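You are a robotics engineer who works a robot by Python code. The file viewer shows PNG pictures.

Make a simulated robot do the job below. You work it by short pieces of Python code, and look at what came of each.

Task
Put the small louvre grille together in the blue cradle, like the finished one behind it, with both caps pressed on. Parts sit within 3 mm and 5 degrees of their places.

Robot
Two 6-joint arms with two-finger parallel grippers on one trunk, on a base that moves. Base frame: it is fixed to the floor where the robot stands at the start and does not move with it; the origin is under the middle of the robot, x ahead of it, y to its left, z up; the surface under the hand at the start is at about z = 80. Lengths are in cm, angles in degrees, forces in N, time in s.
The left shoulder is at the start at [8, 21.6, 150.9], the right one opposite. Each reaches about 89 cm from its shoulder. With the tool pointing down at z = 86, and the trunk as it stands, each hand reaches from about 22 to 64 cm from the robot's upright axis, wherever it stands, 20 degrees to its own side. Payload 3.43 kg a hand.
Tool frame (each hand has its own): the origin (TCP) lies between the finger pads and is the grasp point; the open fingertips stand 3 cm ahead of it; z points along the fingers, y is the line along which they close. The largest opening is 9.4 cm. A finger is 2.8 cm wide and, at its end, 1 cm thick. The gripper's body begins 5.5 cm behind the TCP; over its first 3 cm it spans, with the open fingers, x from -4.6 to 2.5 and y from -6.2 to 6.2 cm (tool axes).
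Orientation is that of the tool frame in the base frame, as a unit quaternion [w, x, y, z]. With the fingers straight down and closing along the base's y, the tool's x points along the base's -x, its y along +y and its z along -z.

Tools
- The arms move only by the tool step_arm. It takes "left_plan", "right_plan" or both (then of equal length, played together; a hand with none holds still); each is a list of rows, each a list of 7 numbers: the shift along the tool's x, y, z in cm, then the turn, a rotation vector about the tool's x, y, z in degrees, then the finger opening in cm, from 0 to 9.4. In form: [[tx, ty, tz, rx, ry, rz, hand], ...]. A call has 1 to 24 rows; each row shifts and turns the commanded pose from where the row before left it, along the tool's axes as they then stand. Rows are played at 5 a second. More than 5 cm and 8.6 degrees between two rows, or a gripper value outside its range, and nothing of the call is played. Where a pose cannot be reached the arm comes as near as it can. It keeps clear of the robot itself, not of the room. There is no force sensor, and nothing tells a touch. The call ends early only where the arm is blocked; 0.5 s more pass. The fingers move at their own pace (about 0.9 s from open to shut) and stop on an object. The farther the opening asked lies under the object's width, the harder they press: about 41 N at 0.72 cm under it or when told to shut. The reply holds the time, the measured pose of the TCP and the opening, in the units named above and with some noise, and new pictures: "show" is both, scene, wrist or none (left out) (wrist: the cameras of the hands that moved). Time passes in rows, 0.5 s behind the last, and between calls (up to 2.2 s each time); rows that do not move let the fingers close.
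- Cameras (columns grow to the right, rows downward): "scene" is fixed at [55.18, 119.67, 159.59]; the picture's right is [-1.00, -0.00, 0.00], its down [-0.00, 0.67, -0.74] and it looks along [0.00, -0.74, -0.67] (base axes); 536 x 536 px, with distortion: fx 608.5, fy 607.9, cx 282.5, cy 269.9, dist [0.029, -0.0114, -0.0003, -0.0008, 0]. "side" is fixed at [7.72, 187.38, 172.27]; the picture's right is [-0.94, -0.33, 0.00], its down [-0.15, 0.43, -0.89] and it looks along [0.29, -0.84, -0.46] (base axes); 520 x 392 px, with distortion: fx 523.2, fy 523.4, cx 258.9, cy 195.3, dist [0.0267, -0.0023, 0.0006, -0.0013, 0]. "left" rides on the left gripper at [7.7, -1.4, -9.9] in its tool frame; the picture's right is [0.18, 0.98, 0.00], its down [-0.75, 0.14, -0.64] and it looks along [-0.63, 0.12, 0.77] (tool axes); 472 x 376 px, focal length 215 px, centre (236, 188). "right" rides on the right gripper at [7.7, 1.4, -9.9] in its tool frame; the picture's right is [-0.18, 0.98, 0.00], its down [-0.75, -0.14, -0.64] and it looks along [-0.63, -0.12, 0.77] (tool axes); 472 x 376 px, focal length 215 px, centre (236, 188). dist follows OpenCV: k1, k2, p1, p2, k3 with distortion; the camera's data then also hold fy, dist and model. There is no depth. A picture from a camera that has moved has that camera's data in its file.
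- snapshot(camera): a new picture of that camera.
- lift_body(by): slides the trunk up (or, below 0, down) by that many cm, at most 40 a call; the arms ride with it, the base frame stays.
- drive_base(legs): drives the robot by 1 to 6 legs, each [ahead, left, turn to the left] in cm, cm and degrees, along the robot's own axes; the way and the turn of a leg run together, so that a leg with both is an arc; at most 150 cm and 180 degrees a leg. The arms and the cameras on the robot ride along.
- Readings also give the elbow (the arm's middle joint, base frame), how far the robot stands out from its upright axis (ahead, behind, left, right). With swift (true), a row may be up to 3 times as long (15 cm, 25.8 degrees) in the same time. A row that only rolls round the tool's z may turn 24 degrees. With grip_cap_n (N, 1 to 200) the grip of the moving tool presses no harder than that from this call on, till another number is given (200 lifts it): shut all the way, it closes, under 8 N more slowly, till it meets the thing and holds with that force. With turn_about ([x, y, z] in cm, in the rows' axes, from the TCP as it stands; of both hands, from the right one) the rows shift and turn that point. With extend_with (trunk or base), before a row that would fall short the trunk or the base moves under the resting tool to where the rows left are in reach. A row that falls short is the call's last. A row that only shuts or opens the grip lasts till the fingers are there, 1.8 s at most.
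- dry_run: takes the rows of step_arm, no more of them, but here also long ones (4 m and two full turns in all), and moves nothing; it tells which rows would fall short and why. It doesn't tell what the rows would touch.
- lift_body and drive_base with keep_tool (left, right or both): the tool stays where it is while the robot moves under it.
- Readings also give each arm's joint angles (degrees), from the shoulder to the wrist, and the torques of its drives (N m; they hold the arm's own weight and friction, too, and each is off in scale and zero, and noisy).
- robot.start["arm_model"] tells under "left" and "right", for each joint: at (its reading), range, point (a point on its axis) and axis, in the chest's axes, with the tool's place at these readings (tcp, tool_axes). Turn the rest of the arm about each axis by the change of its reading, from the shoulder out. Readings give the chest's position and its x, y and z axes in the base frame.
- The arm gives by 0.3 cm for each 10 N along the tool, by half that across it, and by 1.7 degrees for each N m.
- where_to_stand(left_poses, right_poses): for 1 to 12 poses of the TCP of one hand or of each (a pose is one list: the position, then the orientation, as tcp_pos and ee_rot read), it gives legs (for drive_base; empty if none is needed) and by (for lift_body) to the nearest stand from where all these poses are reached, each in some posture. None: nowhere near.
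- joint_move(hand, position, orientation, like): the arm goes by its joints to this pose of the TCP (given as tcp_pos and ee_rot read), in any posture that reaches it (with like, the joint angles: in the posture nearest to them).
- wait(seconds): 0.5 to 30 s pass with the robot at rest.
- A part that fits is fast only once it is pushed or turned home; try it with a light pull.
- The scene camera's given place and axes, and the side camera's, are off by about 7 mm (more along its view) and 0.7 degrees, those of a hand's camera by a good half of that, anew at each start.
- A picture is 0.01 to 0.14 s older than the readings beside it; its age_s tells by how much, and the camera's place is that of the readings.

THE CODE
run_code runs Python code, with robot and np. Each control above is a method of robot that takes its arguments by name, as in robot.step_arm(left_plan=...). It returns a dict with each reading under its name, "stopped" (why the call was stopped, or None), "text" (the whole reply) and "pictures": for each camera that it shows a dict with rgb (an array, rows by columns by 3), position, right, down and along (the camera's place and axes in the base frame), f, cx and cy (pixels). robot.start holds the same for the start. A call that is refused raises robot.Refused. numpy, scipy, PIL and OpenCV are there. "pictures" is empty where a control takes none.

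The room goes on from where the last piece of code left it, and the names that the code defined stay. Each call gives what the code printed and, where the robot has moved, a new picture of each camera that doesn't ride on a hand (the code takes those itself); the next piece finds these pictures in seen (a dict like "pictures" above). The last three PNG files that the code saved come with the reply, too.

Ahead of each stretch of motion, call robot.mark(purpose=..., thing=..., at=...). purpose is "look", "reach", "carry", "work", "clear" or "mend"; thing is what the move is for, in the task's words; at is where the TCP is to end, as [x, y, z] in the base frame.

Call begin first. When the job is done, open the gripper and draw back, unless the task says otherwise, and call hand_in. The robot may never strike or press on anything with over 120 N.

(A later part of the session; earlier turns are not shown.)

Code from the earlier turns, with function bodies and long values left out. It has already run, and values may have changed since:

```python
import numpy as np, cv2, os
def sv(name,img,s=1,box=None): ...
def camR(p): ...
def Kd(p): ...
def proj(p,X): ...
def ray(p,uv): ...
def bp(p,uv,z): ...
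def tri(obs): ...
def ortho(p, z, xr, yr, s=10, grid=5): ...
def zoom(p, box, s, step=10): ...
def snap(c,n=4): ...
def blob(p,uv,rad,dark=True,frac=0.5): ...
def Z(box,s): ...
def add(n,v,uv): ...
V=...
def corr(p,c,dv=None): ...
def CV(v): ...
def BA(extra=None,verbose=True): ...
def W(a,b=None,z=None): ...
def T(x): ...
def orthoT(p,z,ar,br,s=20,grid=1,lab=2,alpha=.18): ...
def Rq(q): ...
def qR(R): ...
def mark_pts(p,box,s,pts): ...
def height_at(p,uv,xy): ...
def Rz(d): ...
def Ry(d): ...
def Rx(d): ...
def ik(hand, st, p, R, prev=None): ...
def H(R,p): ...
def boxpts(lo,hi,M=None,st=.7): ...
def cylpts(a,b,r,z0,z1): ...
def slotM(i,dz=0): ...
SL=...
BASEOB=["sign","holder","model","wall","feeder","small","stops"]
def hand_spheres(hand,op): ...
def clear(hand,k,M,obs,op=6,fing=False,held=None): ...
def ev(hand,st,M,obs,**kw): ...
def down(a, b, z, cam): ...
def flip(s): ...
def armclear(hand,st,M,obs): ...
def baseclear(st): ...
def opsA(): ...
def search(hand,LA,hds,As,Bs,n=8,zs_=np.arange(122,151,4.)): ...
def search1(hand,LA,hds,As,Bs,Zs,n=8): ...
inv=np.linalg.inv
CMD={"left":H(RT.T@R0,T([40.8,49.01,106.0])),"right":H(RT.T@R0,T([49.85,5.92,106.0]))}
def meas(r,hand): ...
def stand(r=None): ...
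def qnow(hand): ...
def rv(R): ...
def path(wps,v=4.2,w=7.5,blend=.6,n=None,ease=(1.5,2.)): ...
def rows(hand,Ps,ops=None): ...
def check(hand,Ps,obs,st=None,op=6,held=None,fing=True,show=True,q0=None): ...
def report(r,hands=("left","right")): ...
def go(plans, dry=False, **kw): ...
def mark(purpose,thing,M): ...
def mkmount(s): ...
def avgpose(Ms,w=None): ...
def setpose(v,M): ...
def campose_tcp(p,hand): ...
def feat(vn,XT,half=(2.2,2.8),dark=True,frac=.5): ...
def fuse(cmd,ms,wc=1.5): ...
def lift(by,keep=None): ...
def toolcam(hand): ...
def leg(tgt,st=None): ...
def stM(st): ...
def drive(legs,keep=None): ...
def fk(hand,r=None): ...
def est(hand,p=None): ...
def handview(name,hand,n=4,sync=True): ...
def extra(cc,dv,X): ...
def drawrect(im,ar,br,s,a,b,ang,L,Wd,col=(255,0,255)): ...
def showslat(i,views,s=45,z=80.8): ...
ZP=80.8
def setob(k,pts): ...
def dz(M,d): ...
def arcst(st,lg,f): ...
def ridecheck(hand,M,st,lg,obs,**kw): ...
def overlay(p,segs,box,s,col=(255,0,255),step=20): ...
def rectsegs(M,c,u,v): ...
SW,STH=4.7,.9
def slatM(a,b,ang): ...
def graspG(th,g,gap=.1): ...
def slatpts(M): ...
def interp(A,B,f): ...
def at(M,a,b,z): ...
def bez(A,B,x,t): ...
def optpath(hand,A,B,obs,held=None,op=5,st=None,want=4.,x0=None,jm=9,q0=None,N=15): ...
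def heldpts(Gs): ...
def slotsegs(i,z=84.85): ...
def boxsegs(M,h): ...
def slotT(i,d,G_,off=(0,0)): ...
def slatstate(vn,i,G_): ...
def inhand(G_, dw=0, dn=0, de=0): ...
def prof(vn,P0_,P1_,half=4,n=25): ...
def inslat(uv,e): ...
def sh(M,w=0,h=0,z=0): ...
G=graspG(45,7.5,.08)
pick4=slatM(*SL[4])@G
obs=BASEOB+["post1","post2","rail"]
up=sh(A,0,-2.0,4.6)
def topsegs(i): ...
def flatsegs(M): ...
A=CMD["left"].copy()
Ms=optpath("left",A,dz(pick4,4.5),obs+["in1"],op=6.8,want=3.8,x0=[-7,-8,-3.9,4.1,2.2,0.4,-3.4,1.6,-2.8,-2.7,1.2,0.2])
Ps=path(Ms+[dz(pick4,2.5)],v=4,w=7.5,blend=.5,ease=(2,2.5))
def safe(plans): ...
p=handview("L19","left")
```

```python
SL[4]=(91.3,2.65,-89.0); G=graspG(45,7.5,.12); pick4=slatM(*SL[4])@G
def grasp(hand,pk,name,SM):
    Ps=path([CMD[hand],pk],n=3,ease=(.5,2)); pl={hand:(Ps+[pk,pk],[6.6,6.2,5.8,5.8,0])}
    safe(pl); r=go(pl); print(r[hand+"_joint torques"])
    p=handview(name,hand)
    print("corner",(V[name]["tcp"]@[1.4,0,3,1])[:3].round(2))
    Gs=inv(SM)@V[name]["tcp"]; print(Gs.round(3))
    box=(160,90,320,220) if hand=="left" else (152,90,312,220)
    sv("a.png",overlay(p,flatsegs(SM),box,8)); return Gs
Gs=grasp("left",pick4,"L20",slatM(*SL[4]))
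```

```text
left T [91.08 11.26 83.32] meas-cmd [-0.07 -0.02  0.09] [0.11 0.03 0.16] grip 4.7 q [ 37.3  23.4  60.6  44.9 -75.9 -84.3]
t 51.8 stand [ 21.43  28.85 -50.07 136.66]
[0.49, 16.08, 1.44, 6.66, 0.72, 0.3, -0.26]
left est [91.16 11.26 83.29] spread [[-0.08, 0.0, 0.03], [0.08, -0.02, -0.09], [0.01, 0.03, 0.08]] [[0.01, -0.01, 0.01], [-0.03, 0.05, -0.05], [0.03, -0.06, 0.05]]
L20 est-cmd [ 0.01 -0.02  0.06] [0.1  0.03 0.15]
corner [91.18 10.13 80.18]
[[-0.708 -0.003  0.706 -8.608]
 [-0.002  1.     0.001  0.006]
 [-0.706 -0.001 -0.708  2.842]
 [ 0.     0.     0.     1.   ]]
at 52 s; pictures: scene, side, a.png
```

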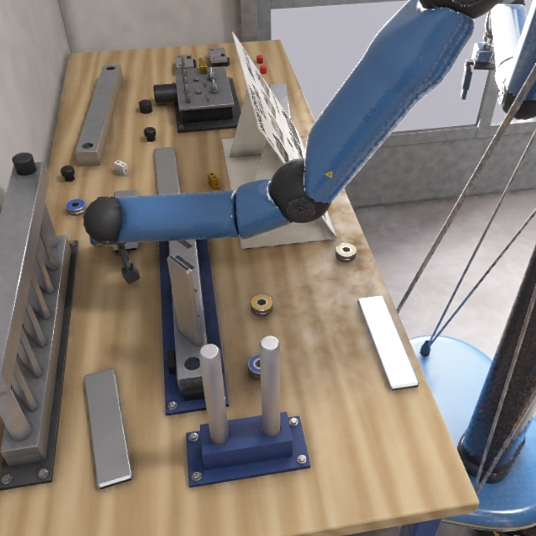

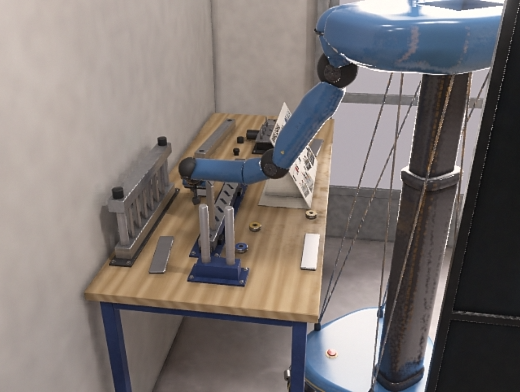

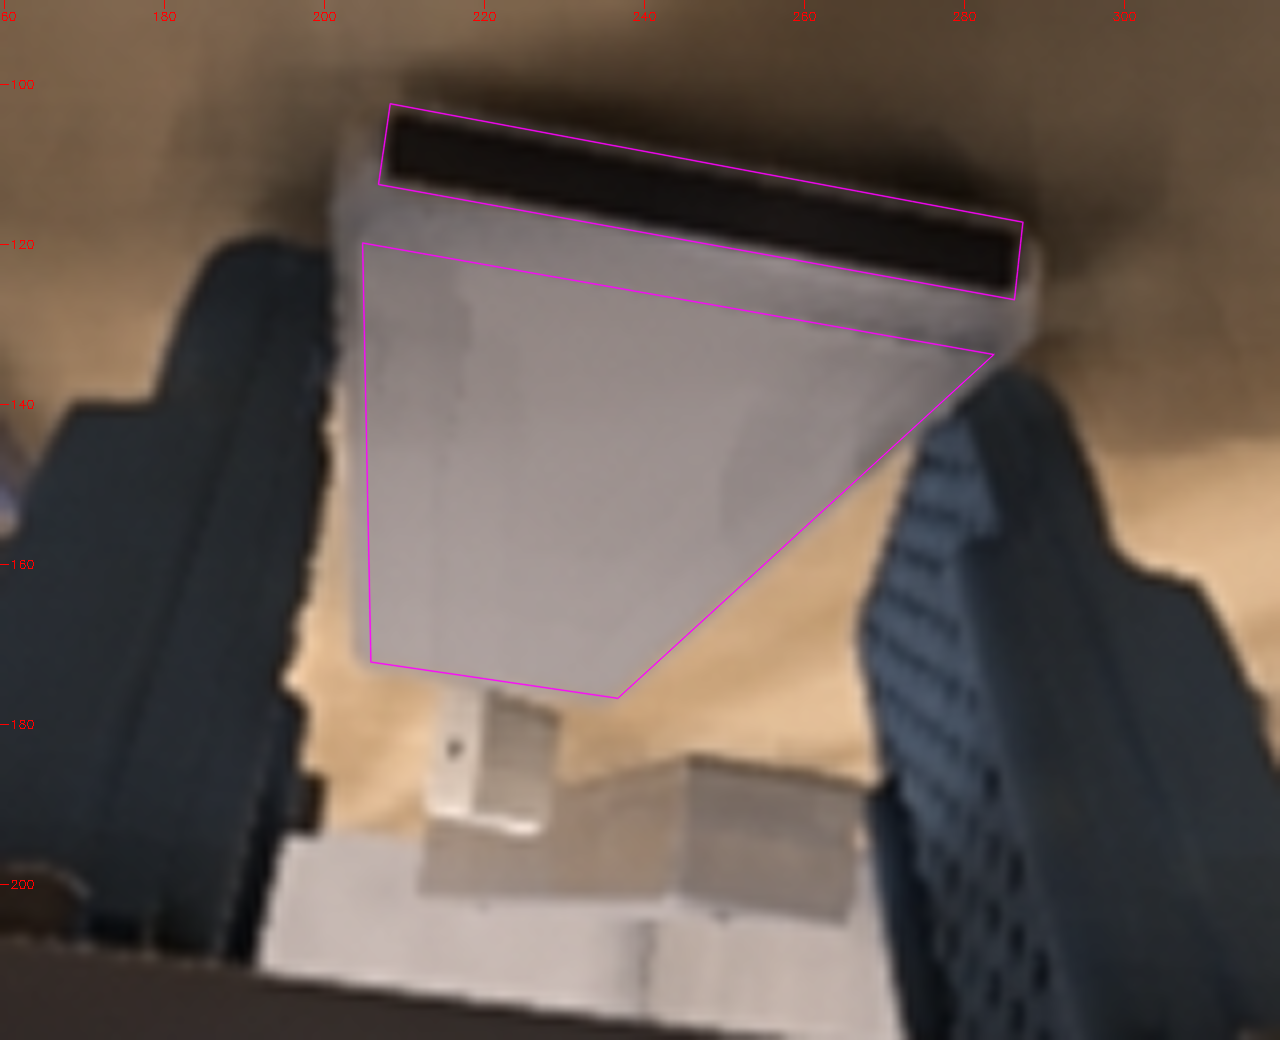

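```python
Gs=inhand(Gs,dn=.08,dw=0)
def carry(hand,i,Gs,obs,x0=None,run=True,want=4.,hz=5.5):
    A=CMD[hand].copy(); hv=slotM(i,hz)@Gs
    Ms=optpath(hand,dz(A,1.5),dz(hv,1.0),obs,held=heldpts(Gs),op=4.7,x0=x0 or [0,0,4,0,0,10]+[0]*6,want=want,q0=qnow(hand))
    Ps=path([A]+Ms+[hv],v=3.5,w=7,blend=.5,ease=(2,2.5))
    check(hand,Ps,obs,op=4.7,held=slatpts(inv(Gs)),show=not run)
    safe({hand:(Ps[:24],0)})
    return Ps
Ps=carry("left",2,Gs,obs+["in1"],run=False)
safe({"left":(Ps+[slotM(2,3)@Gs,slotM(2,-.3)@Gs],0)})
```

```text
opt [  0.8   0.5   3.    7.6  -1.5  13.3  -2.4  -7.9   1.1 -17.    5.8   5.7] 49.4
0 [91.1 11.5 84.1] [ 37.  23.  63.  44. -77. -84.] (3.3, 'rail', 'body')
1 [90.7 12.4 86.2] [ 38.  21.  71.  42. -81. -82.] (3.6, 'stops', 'fing')
2 [90.1 14.  88.7] [ 38.  18.  81.  37. -86. -83.] (4.4, 'stops', 'held')
3 [89.6 15.5 91. ] [ 38.  16.  89.  32. -90. -83.] (4.6, 'rail', 'held')
4 [89.2 16.8 93.1] [ 38.  15.  96.  27. -93. -85.] (4.3, 'rail', 'held')
5 [88.8 18.  95.1] [ 37.  14. 102.  22. -96. -87.] (4.0, 'rail', 'held')
6 [88.5 19.2 97. ] [ 36.  13. 108.  16. -99. -89.] (4.0, 'rail', 'held')
7 [88.2 20.3 98.8] [  35.   13.  112.   11. -101.  -92.] (4.3, 'rail', 'held')
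8 [ 87.8  21.5 100.5] [  33.   12.  117.    5. -103.  -96.] (4.6, 'rail', 'held')
9 [ 87.3  22.6 102.1] [  32.   11.  120.   -1. -104. -100.] (4.9, 'rail', 'held')
10 [ 86.7  23.8 103.6] [  31.   11.  124.   -7. -105. -105.] (5.2, 'rail', 'held')
11 [ 86.   25.  104.8] [  29.   10.  127.  -13. -106. -110.] (5.3, 'rail', 'held')
12 [ 85.1  26.3 105.9] [  28.    8.  130.  -19. -106. -116.] (5.3, 'rail', 'held')
13 [ 84.   27.8 106.7] [  26.    6.  133.  -25. -106. -121.] (4.9, 'rail', 'held')
14 [ 82.6  29.3 107.1] [  25.    4.  135.  -30. -106. -127.] (4.2, 'rail', 'held')
15 [ 80.8  31.  107. ] [  24.    1.  138.  -35. -105. -133.] (3.4, 'rail', 'held')
16 [ 78.8  32.7 106.3] [  24.   -3.  140.  -38. -105. -137.] (2.8, 'rail', 'held')
17 [ 77.8  33.5 105.3] [  24.   -6.  140.  -40. -104. -138.] (1.9, 'rail', 'held')
18 [ 77.6  33.7 104.9] [  24.   -7.  140.  -40. -103. -139.] (1.5, 'rail', 'held')
left rows 19 clear (1.5, 'rail', 'held', 18) joint margin 7 maxD 61.9 max dq 10
at 52 s; pictures: scene, side
```

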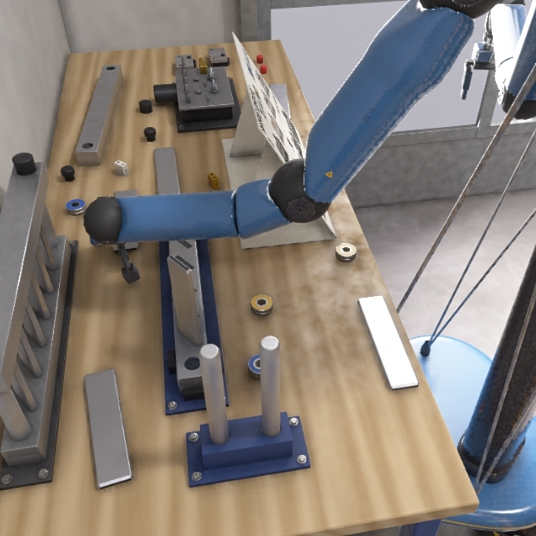

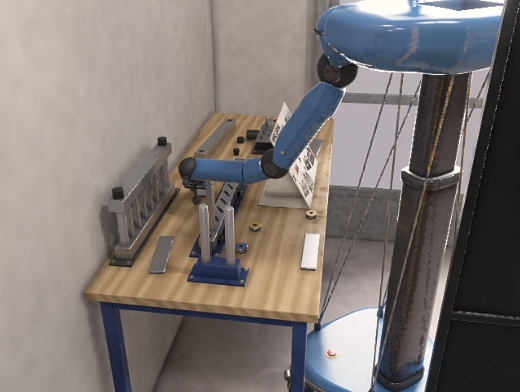

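```python
def hovercheck(hand,name,i,Gs):
    p=handview(name,hand); M=slatstate(name,i,Gs)
    if i<6:
        uv,X2,sz,an=feat(name,np.r_[slotM(i+1)[:2,3],84.85],half=(2.0,2.6),frac=.5); print("next slot seen off by",(X2[:2]-slotM(i+1)[:2,3]).round(2),sz.round(2))
    box=(180,95,300,215) if hand=="left" else (172,95,292,215)
    sv("a.png",overlay(p,flatsegs(M)+slotsegs(i)+(slotsegs(i+1) if i<6 else []),box,10))
    return M
mark("carry","slat",slotM(2)@Gs)
r=go({"left":(Ps,0)}); print(r["left_joint torques"])
M=hovercheck("left","L21",2,Gs)
```

```text
left T [ 77.54  33.77 104.92] meas-cmd [-0.04  0.1   0.03] [-0.17 -0.06 -0.08] grip 4.7 q [  23.6   -6.7  140.   -39.9 -103.5 -138.5]
t 56.1 stand [ 21.46  28.83 -50.07 136.66]
[0.56, 6.4, 1.58, 5.98, -0.58, 0.96, -0.33]
left est [ 77.62  33.76 104.94] spread [[-0.08, 0.02, -0.02], [0.14, 0.03, 0.02], [-0.09, -0.07, -0.01]] [[0.01, 0.06, -0.08], [-0.03, -0.08, 0.08], [0.03, 0.04, 0.0]]
L21 est-cmd [0.04 0.08 0.04] [-0.19 -0.12  0.01]
slat tip [79.98 35.34 86.34] top [ 79.94  35.4  106.34] slot [79.9  35.32] tilt [-0.19 -0.12  0.01]
next slot seen off by [-0.02 -0.06] [0.95 4.78]
at 56 s; pictures: scene, side, a.png
```

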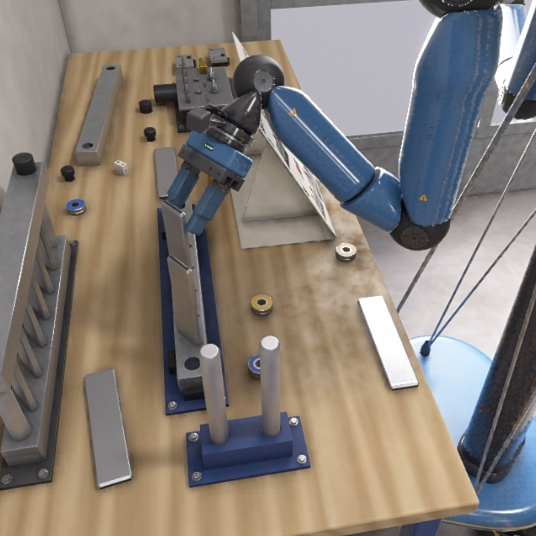

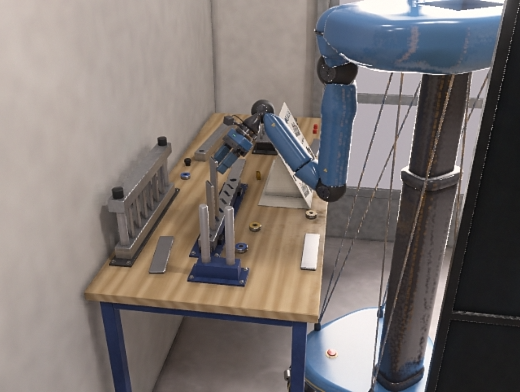

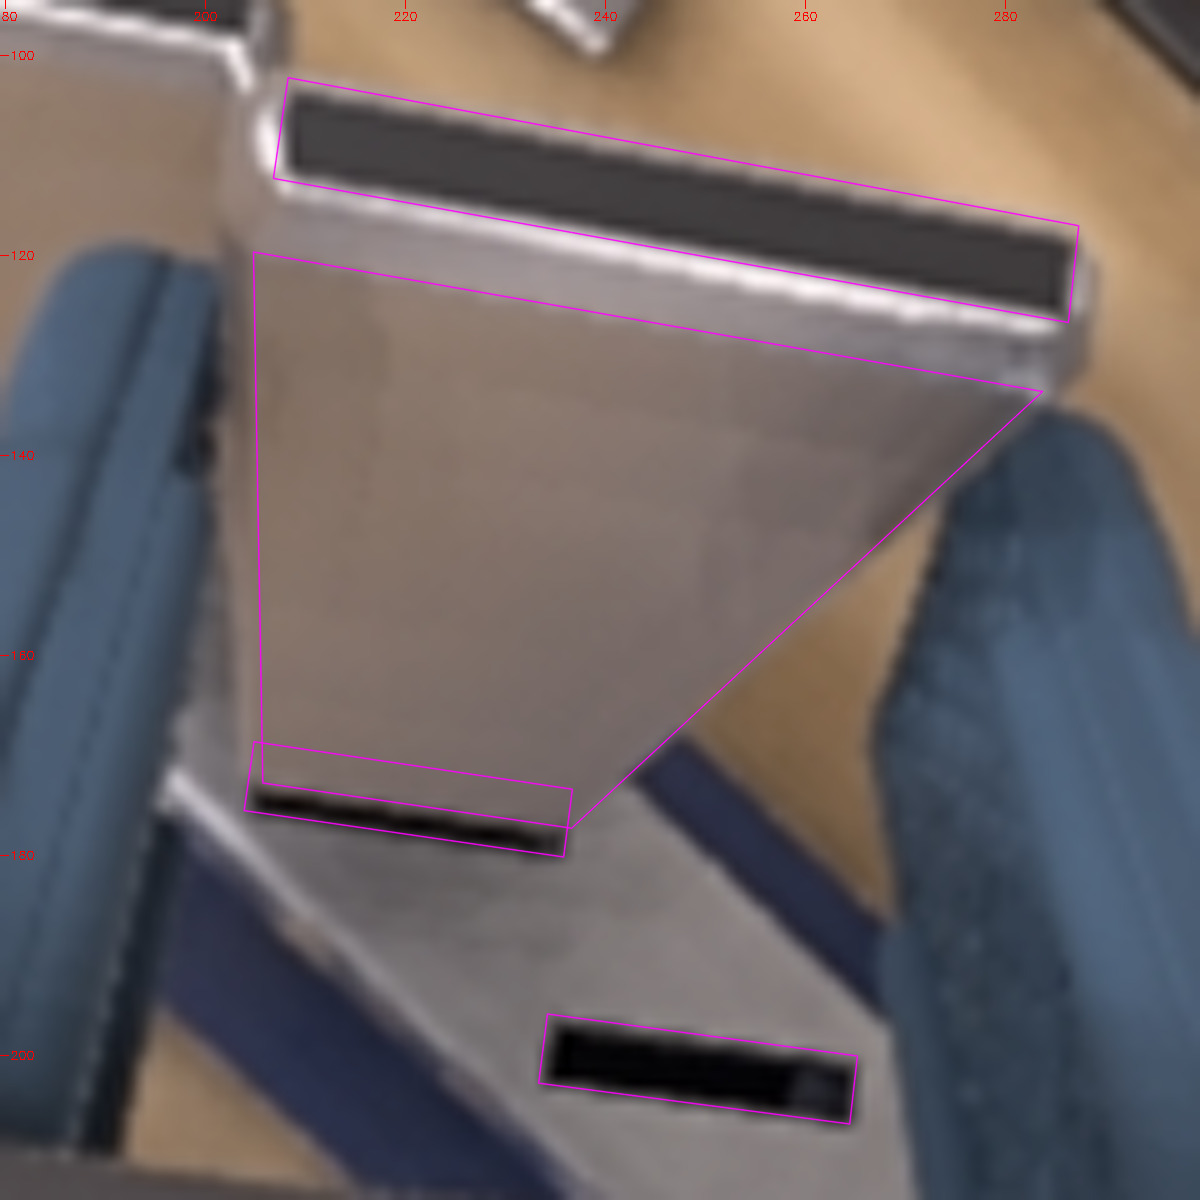

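```python
def insert(hand,i,Gs,name,off=(0,0)):
    Ps=path([CMD[hand],slotT(i,4.6,Gs,off),slotT(i,3.0,Gs,off)],v=.9,w=1,blend=.2,ease=(1,1))
    P2=path([slotT(i,3.0,Gs,off),slotT(i,-.12,Gs,off)],v=1.3,ease=(.5,2))
    safe({hand:(Ps+P2,0)})
    r=go({hand:(Ps,0)}); print(r[hand+"_joint torques"])
    M=est(hand)
    if M[2,3]-CMD[hand][2,3]>.35: print("NOT ENTERED",M[2,3]-CMD[hand][2,3]); return False
    r=go({hand:(P2,0)}); print(r[hand+"_joint torques"])
    handview(name,hand,sync=False); M=slatstate(name,i,Gs)
    return abs((M@[10,0,0,1])[2]-ZP)<.3 and np.linalg.norm(rv(M[:3,:3]@slotM(i)[:3,:3].T)[:2])<1.0
def release(hand,i,name,op=6.8):
    A=CMD[hand].copy(); up=sh(A,0,-2.0,4.6)
    Ps=path([A,sh(A,0,-.5,2),up],v=2.2,blend=.4,ease=(1,1.5)); safe({hand:([A]+Ps,op)})
    mark("clear","slat",up); go({hand:([A]+Ps,op)})
    p=handview(name,hand)
    sv("a.png",overlay(p,sum([topsegs(j) for j in range(1,i+1)],[])+slotsegs(i)+(slotsegs(i+1) if i<6 else []),(120,40,320,220),6))
ok=insert("left",2,Gs,"L22",off=(-.02,-.04)); print(ok)
if ok: release("left",2,"L23")
```

```text
left T [ 77.5   33.71 102.35] meas-cmd [-0.05  0.07 -0.04] [ 0.07 -0.48 -0.16] grip 4.7 q [  23.1   -9.5  137.   -39.7  -99.  -134.5]
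t 57.3 stand [ 21.45  28.83 -50.08 136.66]
[0.18, 6.45, 1.76, 6.25, -0.9, 0.67, -0.28]
left est [ 77.56  33.57 102.36] spread [[-0.05, 0.14, -0.01], [0.08, -0.11, -0.02], [-0.04, -0.04, 0.05]] [[0.03, -0.07, -0.09], [-0.06, 0.06, 0.05], [0.04, 0.02, 0.05]]
left T [77.66 33.65 99.31] meas-cmd [0.1  0.01 0.04] [ 0.24 -0.49  0.06] grip 4.7 q [  23.2  -12.1  133.1  -39.3  -93.8 -130.4]
t 58.5 stand [ 21.36  28.88 -50.07 136.68]
[0.66, 4.27, 1.52, 4.81, -0.11, -0.01, -0.42]
left est [77.67 33.61 99.35] spread [[-0.02, 0.03, -0.04], [0.11, -0.05, -0.03], [-0.13, 0.02, 0.1]] [[0.07, 0.05, 0.03], [-0.06, -0.02, 0.0], [-0.02, -0.04, -0.04]]
L22 est-cmd [ 0.12 -0.02  0.08] [ 0.17 -0.54  0.03]
slat tip [80.17 35.31 80.78] top [ 79.98  35.25 100.78] slot [79.9  35.32] tilt [ 0.17 -0.54  0.03]
True
left T [ 75.95  32.5  103.83] meas-cmd [ 0.03  0.02 -0.04] [ 0.27 -0.18 -0.18] grip 6.81 q [  19.    -9.3  139.9  -42.3 -103.7 -134.4]
t 60.4 stand [ 21.44  28.91 -50.07 136.6 ]
left est [ 75.97  32.5  103.82] spread [[-0.02, 0.01, 0.01], [0.08, -0.01, 0.02], [-0.09, 0.01, -0.04]] [[0.02, -0.07, -0.12], [-0.05, 0.05, 0.09], [0.04, 0.02, 0.05]]
L23 est-cmd [ 0.05  0.01 -0.05] [ 0.25 -0.11 -0.06]
at 60 s; pictures: scene, side, a.png
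```

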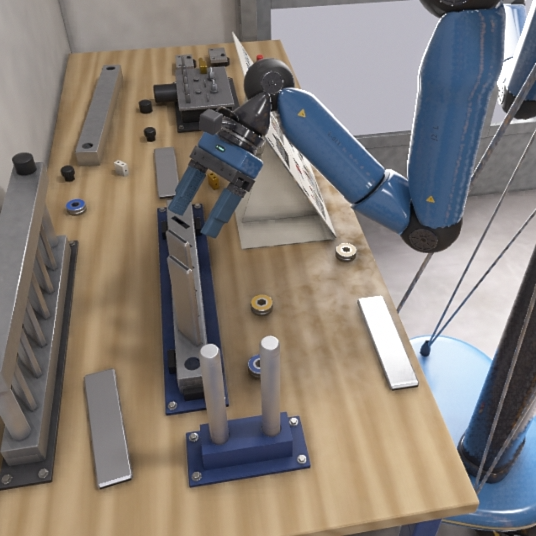

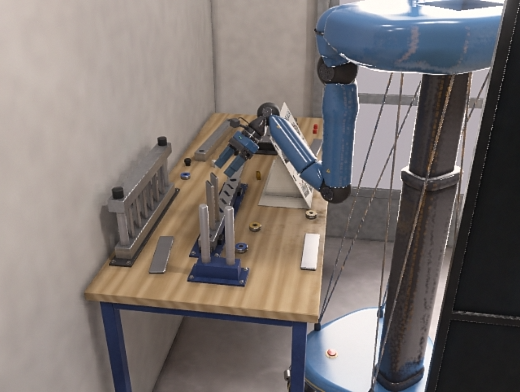

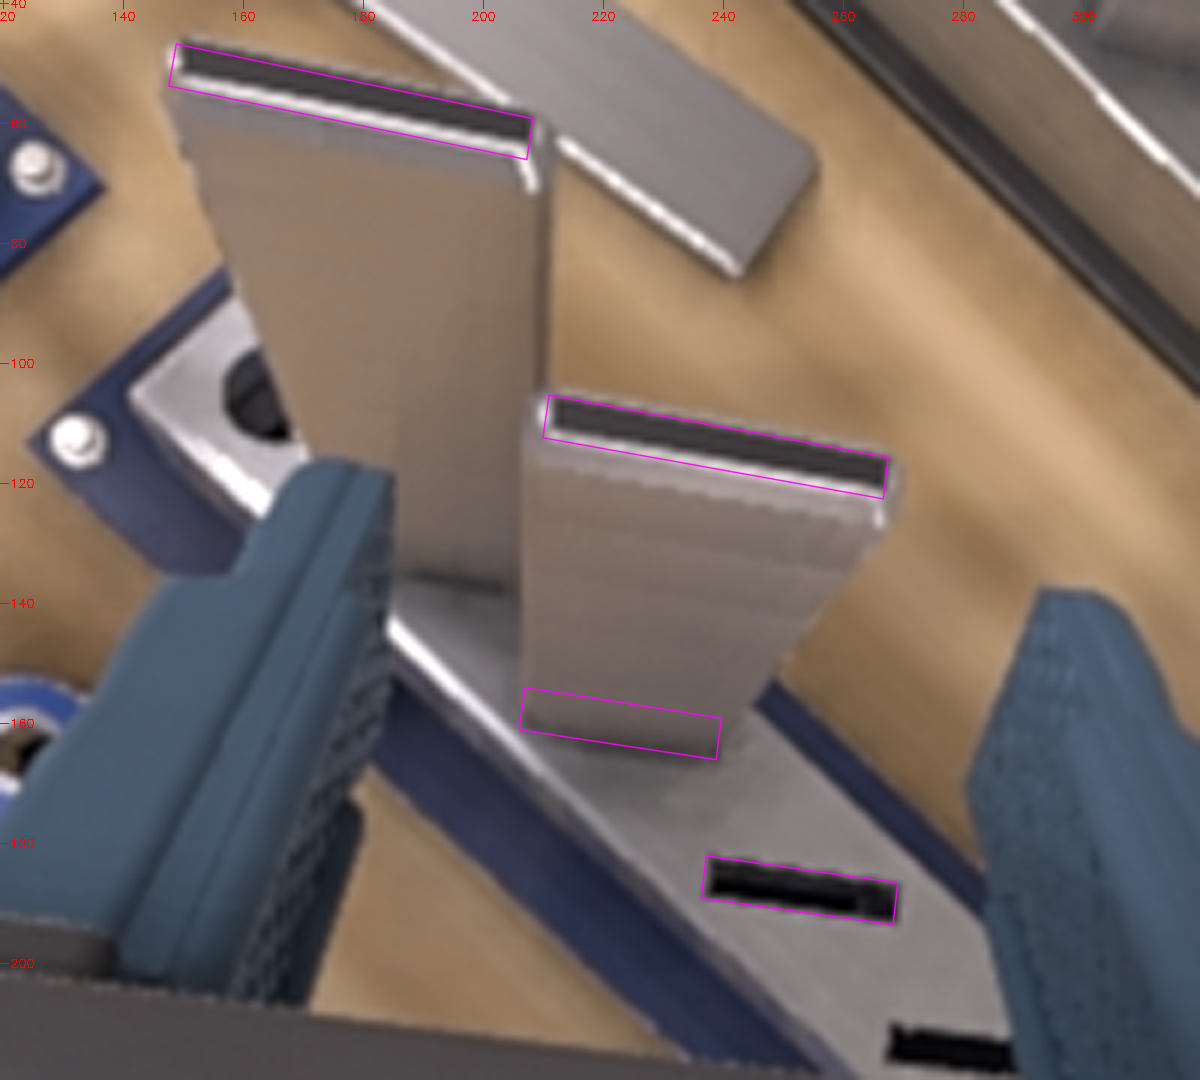

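```python
SL[2]=(93.45,52.65,-81.4); SL[1]=(47.62,43.8,-90)
V["S23"]=dict(snap("scene",4),cam="scene")
def showslat(i,views,s=45,z=80.85):
    a,b_,an=SL[i]; ar=(a-4.7,a+4.7); br=(b_-13,b_+13)
    return np.vstack([drawrect(orthoT(CV(v),z,ar,br,s,1,1,.1),ar,br,s,a,b_,an,20,4.7) for v in views])
sv("a.png",showslat(2,["S23","L23","L18"])); sv("b.png",showslat(1,["S23","L0"]))
pick2=slatM(*SL[2])@G
o2=obs+["in1","in2"]
for st in[(15,43,-20,121),(14,44,-20,119),(16,43,-23,122)]:
    print(st,baseclear(st),ev("left",st,pick2,o2),armclear("left",st,pick2,o2))
for z in(136.6,141,145):
    st=(15,43,-20,z); h=z-121+2.5
    A=CMD["left"]; print(z,ev("left",st,A,o2))
    Ms=optpath("left",A,dz(pick2,h),o2,op=6.8,st=st,x0=[0,0,8,0,0,8]+[0]*6)
    check("left",path(Ms),o2,st=st,op=6.8,show=False,q0=ik("left",st,A[:3,3],A[:3,:3])["q"])
    print([ (ev("left",st,slotM(i,d)@G,o2) or {}).get("marg") for i in(3,4) for d in(5.5,0)])
```

```text
(15, 43, -20, 121) 4.7 {'q': array([ 34.,  50.,  42.,  45., -95., -93.]), 'D': np.float64(66.2), 'marg': 20, 'cl': (3.1, 'table', 'cam'), 'el': array([ 59.,  68., 101.])} 4.2869359331429315
(14, 44, -20, 119) 5.1 {'q': array([ 33.,  52.,  42.,  45., -95., -91.]), 'D': np.float64(66.2), 'marg': 20, 'cl': (3.1, 'table', 'cam'), 'el': array([ 59.,  68., 100.])} 4.754346417690742
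(16, 43, -23, 122) 3.6 {'q': array([ 38.,  45.,  49.,  45., -97., -92.]), 'D': np.float64(65.0), 'marg': 18, 'cl': (3.1, 'table', 'cam'), 'el': array([59., 67., 99.])} 3.783220462063067
136.6 {'q': array([ -27.,   28.,   90.,  -47., -104., -116.]), 'D': np.float64(53.2), 'marg': 11, 'cl': (8.8, 'sign', 'box'), 'el': array([ 44.,  46., 106.])}
opt [-2.6 -0.7 14.5  4.8  0.4 -1.  -9.8  8.3 -3.7 -4.2  5.3  2.5] 48.6
left rows 17 clear (2.9, 'in2', 'fing', 0) joint margin 9 maxD 65.4 max dq 8
[12, 18, 14, 20]
141 {'q': array([ -27.,   26.,   86.,  -46.,  -99., -111.]), 'D': np.float64(54.9), 'marg': 16, 'cl': (8.8, 'sign', 'box'), 'el': array([ 43.,  47., 110.])}
opt [-3.8 -3.8 11.8  3.2  0.7 -2.3 -7.5  4.8 -2.2 -1.3  1.4  1.5] 45.6
left rows 17 clear (3.0, 'in2', 'fing', 0) joint margin 9 maxD 65.4 max dq 7
[16, 23, 19, 26]
145 {'q': array([ -27.,   24.,   81.,  -45.,  -95., -106.]), 'D': np.float64(56.7), 'marg': 20, 'cl': (8.8, 'sign', 'box'), 'el': array([ 42.,  47., 114.])}
opt [-4.5 -8.   7.9  2.1  1.1 -2.6 -3.1 -0.5 -0.3  0.8  0.   0.2] 44.5
left rows 16 clear (3.0, 'in2', 'fing', 0) joint margin 9 maxD 65.4 max dq 8
[21, 28, 24, 32]
at 60 s; pictures: a.png, b.png
```

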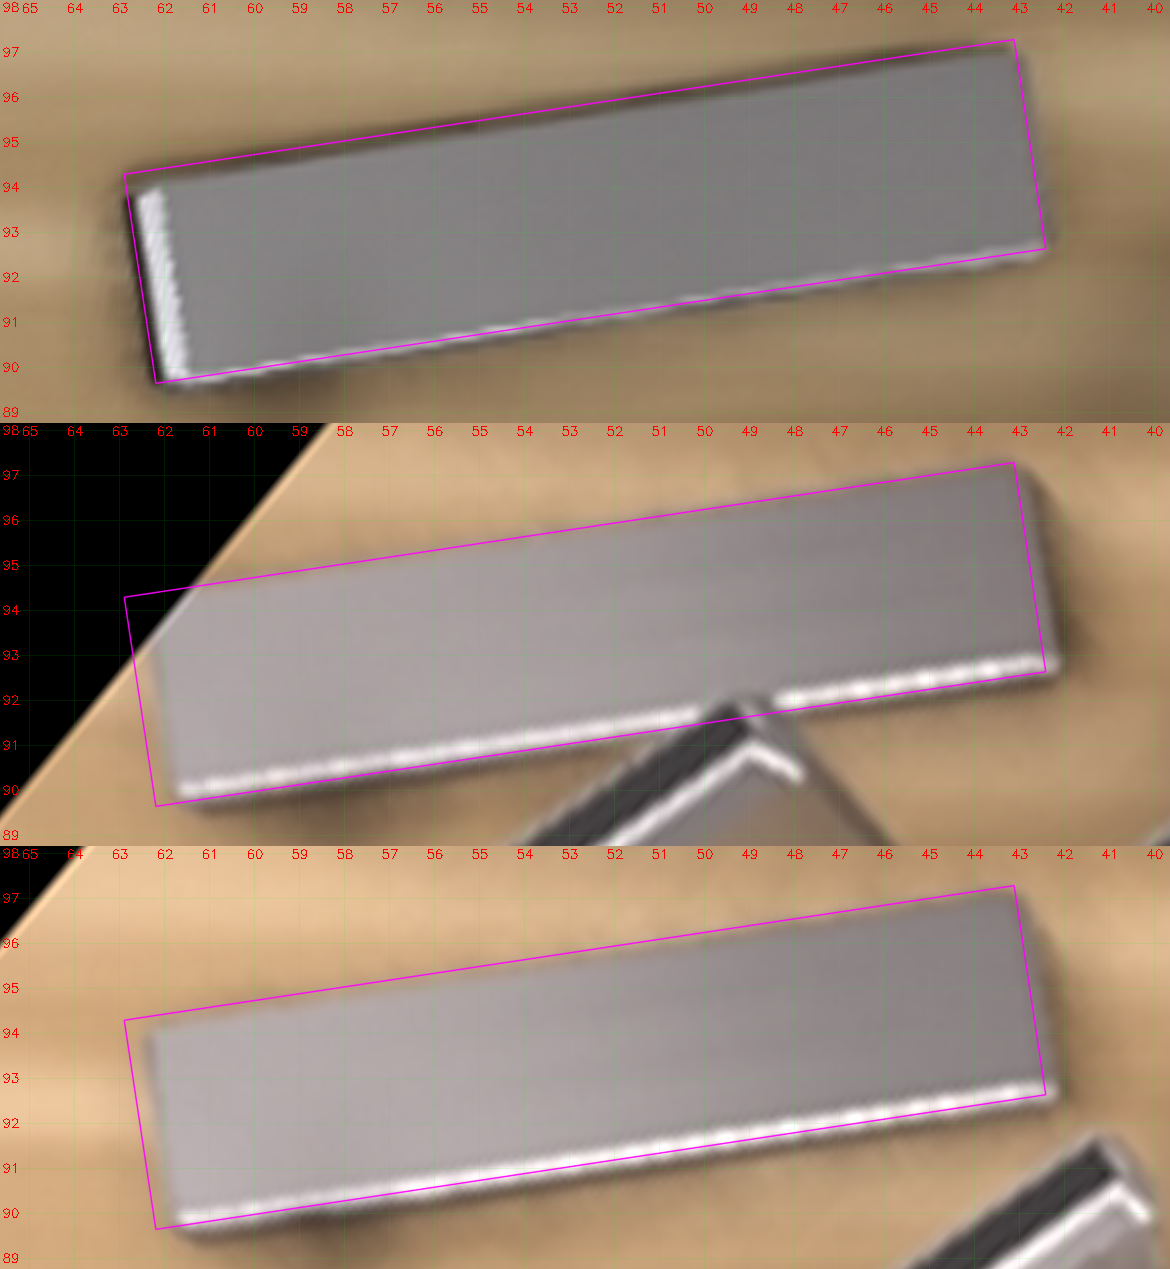

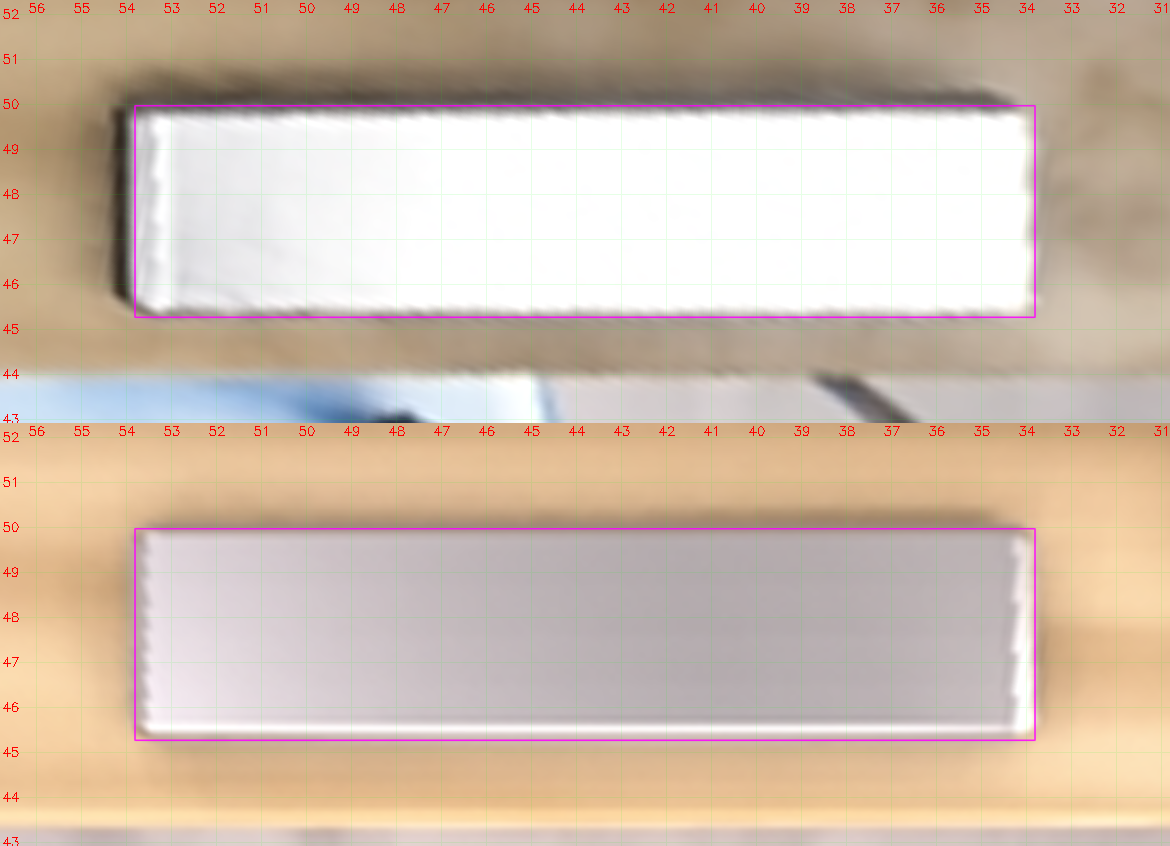

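```python
SL[2]=(93.45,52.35,-81.4); pick2=slatM(*SL[2])@G
cur=stand(); S1b=(14.5,43.3,-20,cur[3]); lg=leg(S1b); print(lg)
ridecheck("right",CMD["right"],cur,lg,o2,op=9.4)
ch=[(ev("left",arcst(cur,lg,f),CMD["left"],o2),baseclear(arcst(cur,lg,f))) for f in np.linspace(0,1,6)]
for c in ch: print(c)
assert min(c[1] for c in ch)>4 and min(c[0]["marg"] for c in ch)>4
mark("reach","slat",pick2)
r=drive([lg],"left"); print(r["text"].split("\n")[-1])
```

```text
[-14.1, 7.9, 30.1]
right ride (19.5, 'sign', 'fing', np.float64(1.0)) ends [ 24.6 -16.2  87.5] base 4.5
({'q': array([  19.,   -9.,  140.,  -42., -104., -134.]), 'D': np.float64(30.6), 'marg': 7, 'cl': (8.8, 'sign', 'box'), 'el': array([ 41.,  38., 100.])}, np.float64(6.6))
({'q': array([   6.,   -2.,  133.,  -46., -108., -130.]), 'D': np.float64(34.2), 'marg': 7, 'cl': (8.8, 'sign', 'box'), 'el': array([ 43.,  41., 100.])}, np.float64(7.0))
({'q': array([  -5.,    5.,  124.,  -48., -109., -127.]), 'D': np.float64(38.6), 'marg': 6, 'cl': (8.8, 'sign', 'box'), 'el': array([ 44.,  42., 101.])}, np.float64(7.9))
({'q': array([ -13.,   13.,  114.,  -48., -109., -123.]), 'D': np.float64(43.4), 'marg': 6, 'cl': (8.8, 'sign', 'box'), 'el': array([ 45.,  44., 102.])}, np.float64(6.9))
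({'q': array([ -21.,   21.,  102.,  -48., -107., -120.]), 'D': np.float64(48.5), 'marg': 8, 'cl': (8.8, 'sign', 'box'), 'el': array([ 44.,  45., 104.])}, np.float64(4.7))
({'q': array([ -27.,   29.,   89.,  -47., -104., -116.]), 'D': np.float64(53.8), 'marg': 11, 'cl': (8.8, 'sign', 'box'), 'el': array([ 44.,  46., 107.])}, np.float64(5.0))
left T [ 76.01  32.29 103.87] meas-cmd [ 0.04 -0.21  0.05] [ 0.08  0.25 -0.46] grip 6.81 q [ -26.8   28.7   89.1  -46.6 -103.8 -115.9]
right T [ 24.19 -16.36  87.36] meas-cmd [0. 0. 0.] [0. 0. 0.] grip 9.42 q [  55.2    5.   104.4    0.1 -109.5   -0.7]
t 65.2 stand [ 14.62  43.43 -20.41 136.65]
[6.23, 45.6, -9.5] [66.9, 37.8, 37.8, 58.1]
chest axes: [[0.9854, -0.1704, -0.0005], [0.1704, 0.9854, 0.0002], [0.0005, -0.0002, 1.0]]
at 65 s; pictures: scene, side
```

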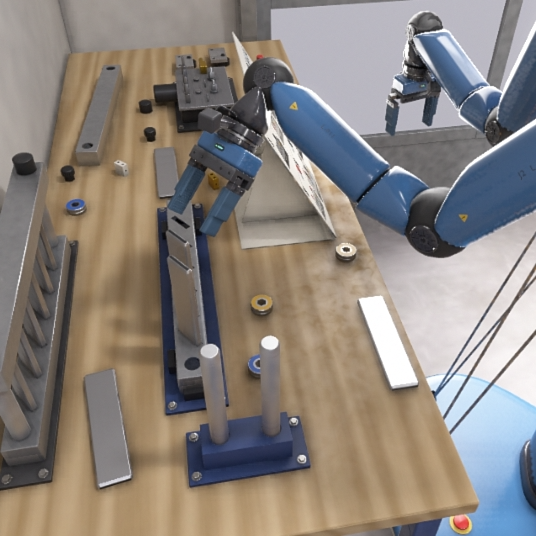

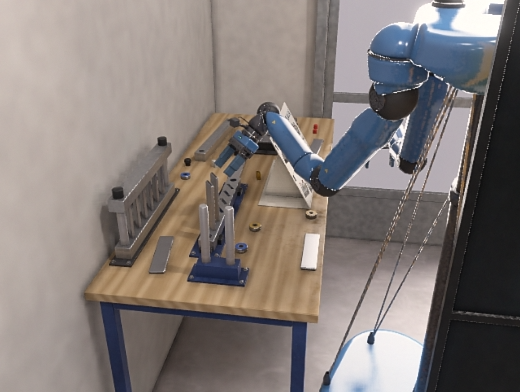

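```python
CMD["left"]=est("left"); A=CMD["left"].copy(); cur=stand(); drop=15.5
Ms=optpath("left",A,dz(pick2,drop+2.6),o2,op=6.8,x0=[-2.6,-0.7,14.5,4.8,0.4,-1.,-9.8,8.3,-3.7,-4.2,5.3,2.5],want=5,N=21,q0=qnow("left"))
Ps=path(Ms,v=3.8,w=7,blend=.3,ease=(2,2.5))
check("left",Ps,o2,op=6.8)
for d in(0,4,8,12,drop):
    st=cur[:3]+(cur[3]-d,); M=dz(pick2,drop+2.6-d); print(d,ev("left",st,M,o2)["cl"],round(armclear("left",st,M,o2),1))
print(ev("left",st,pick2,o2))
safe({"left":(Ps,6.8)})
```

```text
left est [ 76.03  32.17 103.83] spread [[-0.02, 0.12, 0.04], [0.12, -0.1, -0.01], [-0.14, -0.03, -0.04]] [[0.01, 0.02, 0.06], [-0.05, -0.04, -0.02], [0.05, 0.03, -0.06]]
opt [-2.4 -0.4 15.3  2.7  2.3  2.  -9.8  9.8 -2.3 -6.8  5.1 -1.2] 35.0
0 [ 76.2  32.6 104.5] [ -26.   28.   91.  -46. -104. -116.] (2.9, 'in2', 'fing')
1 [ 76.7  34.  106.3] [ -24.   28.   96.  -43. -104. -116.] (3.4, 'in2', 'fing')
2 [ 77.6  36.  108.1] [ -20.   27.  102.  -39. -105. -115.] (4.6, 'in2', 'fing')
3 [ 78.6  38.1 109.4] [ -16.   27.  106.  -34. -105. -114.] (4.9, 'in1', 'fing')
4 [ 79.8  40.1 110. ] [ -12.   27.  108.  -27. -106. -112.] (4.9, 'in1', 'fing')
5 [ 81.   42.2 110.2] [  -7.   28.  109.  -20. -106. -109.] (4.9, 'in1', 'fing')
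6 [ 82.3  44.2 110. ] [  -2.   29.  108.  -13. -106. -106.] (5.1, 'in1', 'fing')
7 [ 83.5  46.1 109.5] [   3.   29.  107.   -6. -106. -103.] (5.7, 'in1', 'fing')
8 [ 84.7  48.  108.7] [   7.   30.  104.    1. -106. -100.] (6.5, 'in1', 'fing')
9 [ 85.9  49.8 107.9] [  12.   31.  100.    7. -105.  -98.] (7.3, 'post2', 'fore')
10 [ 87.   51.5 106.9] [  16.   33.   96.   13. -104.  -95.] (6.1, 'post2', 'fore')
11 [ 88.   53.1 105.9] [  19.   34.   91.   19. -104.  -93.] (5.3, 'post2', 'fore')
12 [ 88.9  54.7 104.9] [  22.   36.   85.   24. -103.  -92.] (5.0, 'post2', 'fore')
13 [ 89.8  56.1 104. ] [  25.   38.   78.   29. -102.  -90.] (5.1, 'post2', 'fore')
14 [ 90.6  57.5 103.1] [  28.   41.   71.   34. -101.  -89.] (5.6, 'post2', 'fore')
15 [ 91.2  58.8 102.4] [  30.   44.   63.   38. -100.  -89.] (5.3, 'model', 'fing')
16 [ 91.8  59.9 101.8] [ 32.  47.  54.  42. -99. -89.] (4.9, 'model', 'fing')
17 [ 92.1  60.7 101.4] [ 33.  49.  48.  45. -98. -89.] (4.9, 'model', 'fing')
18 [ 92.2  60.9 101.3] [ 34.  50.  46.  45. -98. -89.] (4.9, 'model', 'fing')
left rows 19 clear (2.9, 'in2', 'fing', 0) joint margin 9 maxD 65.5 max dq 8
0 (8.4, 'post1', 'body') 8.7
4 (6.1, 'post2', 'fore') 6.1
8 (4.5, 'post2', 'fore') 4.5
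12 (4.3, 'post2', 'fore') 4.3
15.5 (4.3, 'post2', 'fore') 4.3
{'q': array([ 34.,  50.,  41.,  45., -94., -93.]), 'D': np.float64(66.4), 'marg': 21, 'cl': (3.1, 'table', 'cam'), 'el': array([ 59.,  68., 101.])}
at 65 s; pictures: scene, side
```

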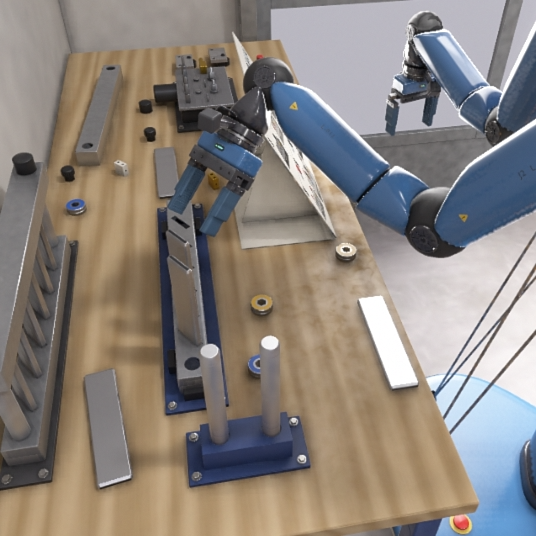

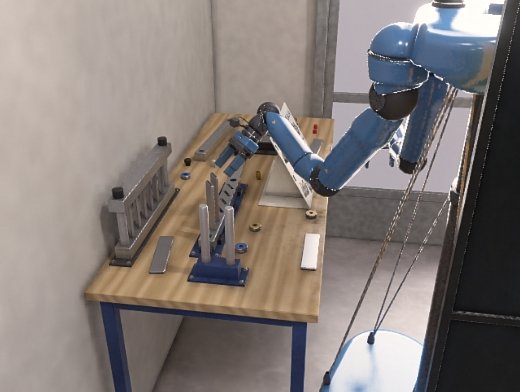

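```python
r=go({"left":(Ps,6.8)})
M=est("left"); assert np.linalg.norm(M[:3,3]-CMD["left"][:3,3])<.6
r=lift(-drop); print(r["text"].split("\n")[-1])
p=handview("L24","left")
sv("a.png",overlay(p,flatsegs(slatM(*SL[2])),(150,40,330,200),7))
```

```text
left T [ 92.14  60.96 101.22] meas-cmd [-0.02  0.08 -0.11] [-0.04  0.08  0.15] grip 6.81 q [ 33.8  49.7  46.5  45.3 -97.7 -88.9]
t 69.3 stand [ 14.6   43.48 -20.42 136.65]
left est [ 92.16  60.96 101.2 ] spread [[-0.03, 0.0, 0.02], [0.08, 0.02, -0.08], [-0.07, -0.03, 0.1]] [[-0.06, 0.02, 0.05], [0.06, 0.02, -0.05], [0.0, -0.05, -0.0]]
left T [92.1  61.04 85.82] meas-cmd [-0.06  0.16 -0.01] [ 0.11 -0.07  0.22] grip 6.81 q [ 33.8  49.7  46.5  45.2 -97.7 -88.9]
right T [ 24.05 -16.3   72.04] meas-cmd [-0.14  0.06  0.18] [-0.   0.  -0.1] grip 9.42 q [  55.2    5.   104.4    0.1 -109.5   -0.7]
t 71.8 stand [ 14.68  43.61 -20.42 121.24]
chest axes: [[0.9854, -0.1705, 0.0001], [0.1705, 0.9854, 0.0], [-0.0001, 0.0, 1.0]]
left est [92.14 61.05 85.83] spread [[-0.04, -0.01, -0.01], [0.0, -0.02, -0.02], [0.05, 0.03, 0.05]] [[0.04, -0.04, 0.06], [-0.07, 0.0, -0.03], [0.05, 0.05, -0.05]]
L24 est-cmd [-0.02  0.16  0.  ] [ 0.07 -0.03  0.16]
at 72 s; pictures: scene, side, a.png
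```

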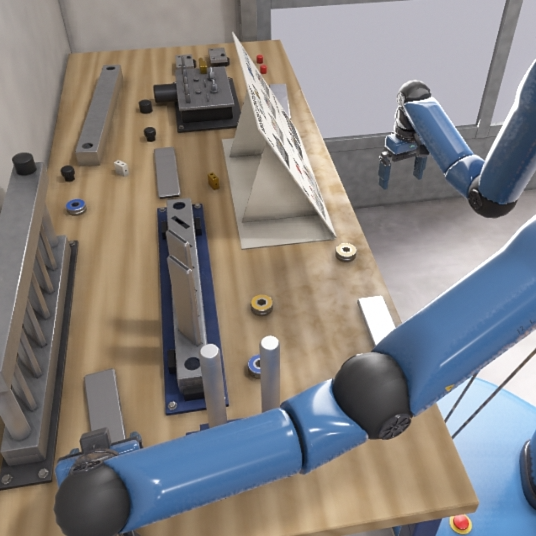

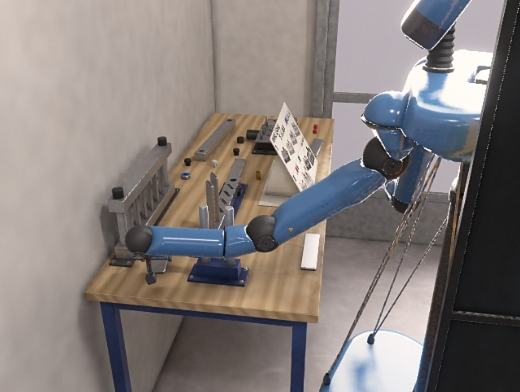

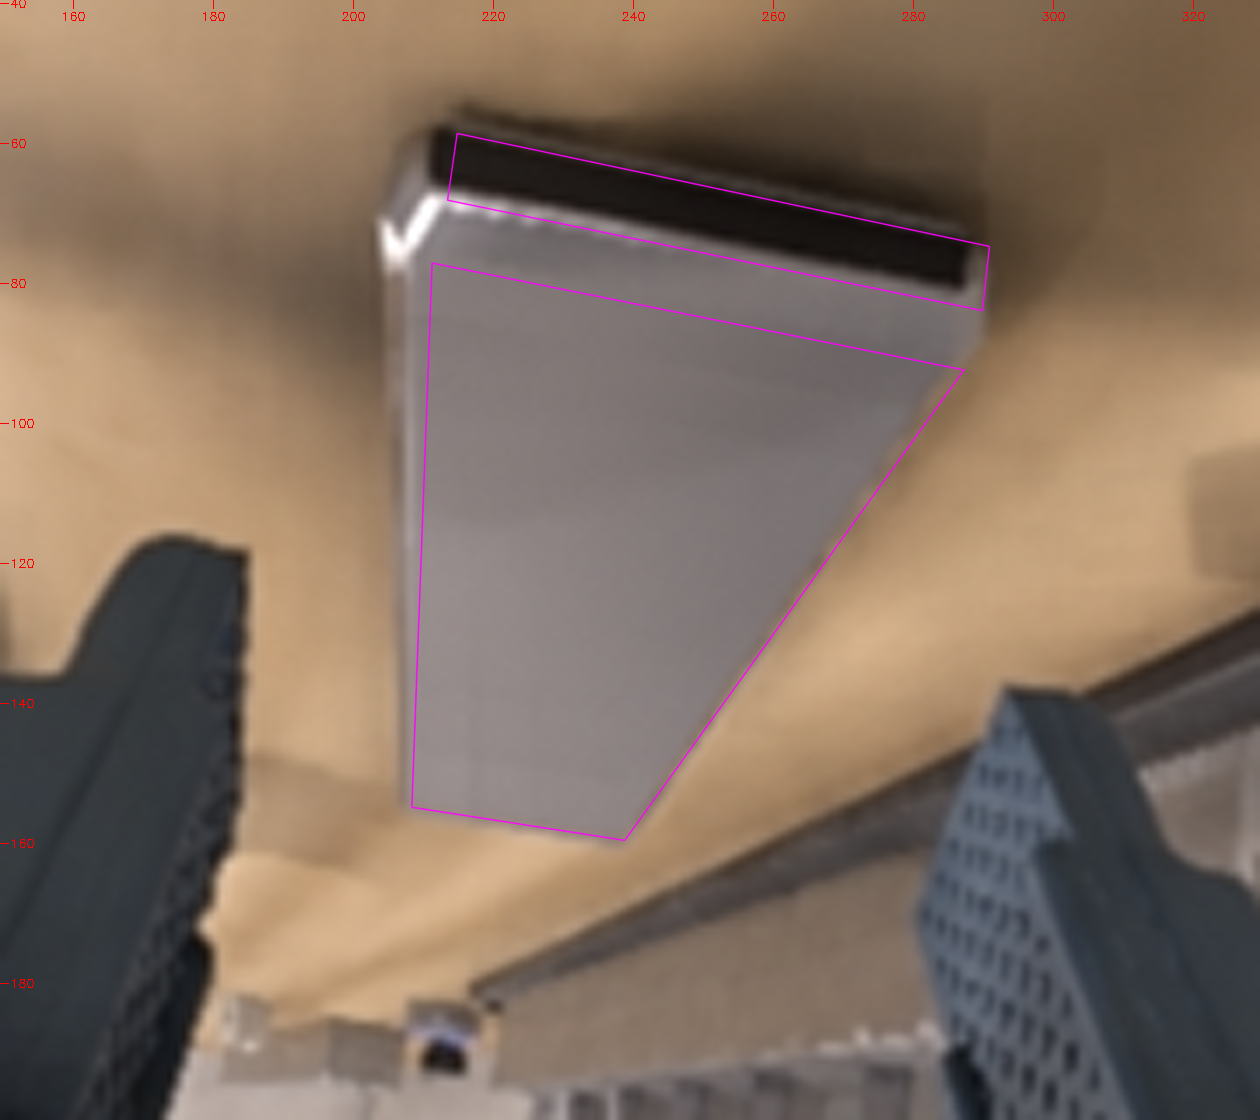

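```python
SL[2]=(93.34,52.45,-81.0); G=graspG(45,7.5,.1); pick2=slatM(*SL[2])@G
Gs=grasp("left",pick2,"L25",slatM(*SL[2]))
```

```text
left T [91.87 60.88 83.16] meas-cmd [-0.12 -0.1  -0.05] [-0.11  0.1  -0.43] grip 4.71 q [ 33.8  49.7  41.7  44.9 -94.4 -92.3]
t 73.5 stand [ 14.7   43.6  -20.42 121.23]
[0.23, 22.09, 1.75, 5.96, 0.7, 0.13, -0.29]
left est [92.   60.95 83.17] spread [[-0.13, -0.07, -0.01], [0.11, 0.02, -0.01], [0.04, 0.07, 0.03]] [[-0.07, 0.03, -0.04], [0.01, -0.04, 0.01], [0.09, 0.02, 0.04]]
L25 est-cmd [ 0.01 -0.03 -0.04] [-0.04  0.07 -0.39]
corner [92.16 59.83 80.06]
[[-0.707  0.007  0.707 -8.603]
 [ 0.004  1.    -0.006  0.005]
 [-0.707 -0.001 -0.707  2.724]
 [ 0.     0.     0.     1.   ]]
at 74 s; pictures: scene, side, a.png
```

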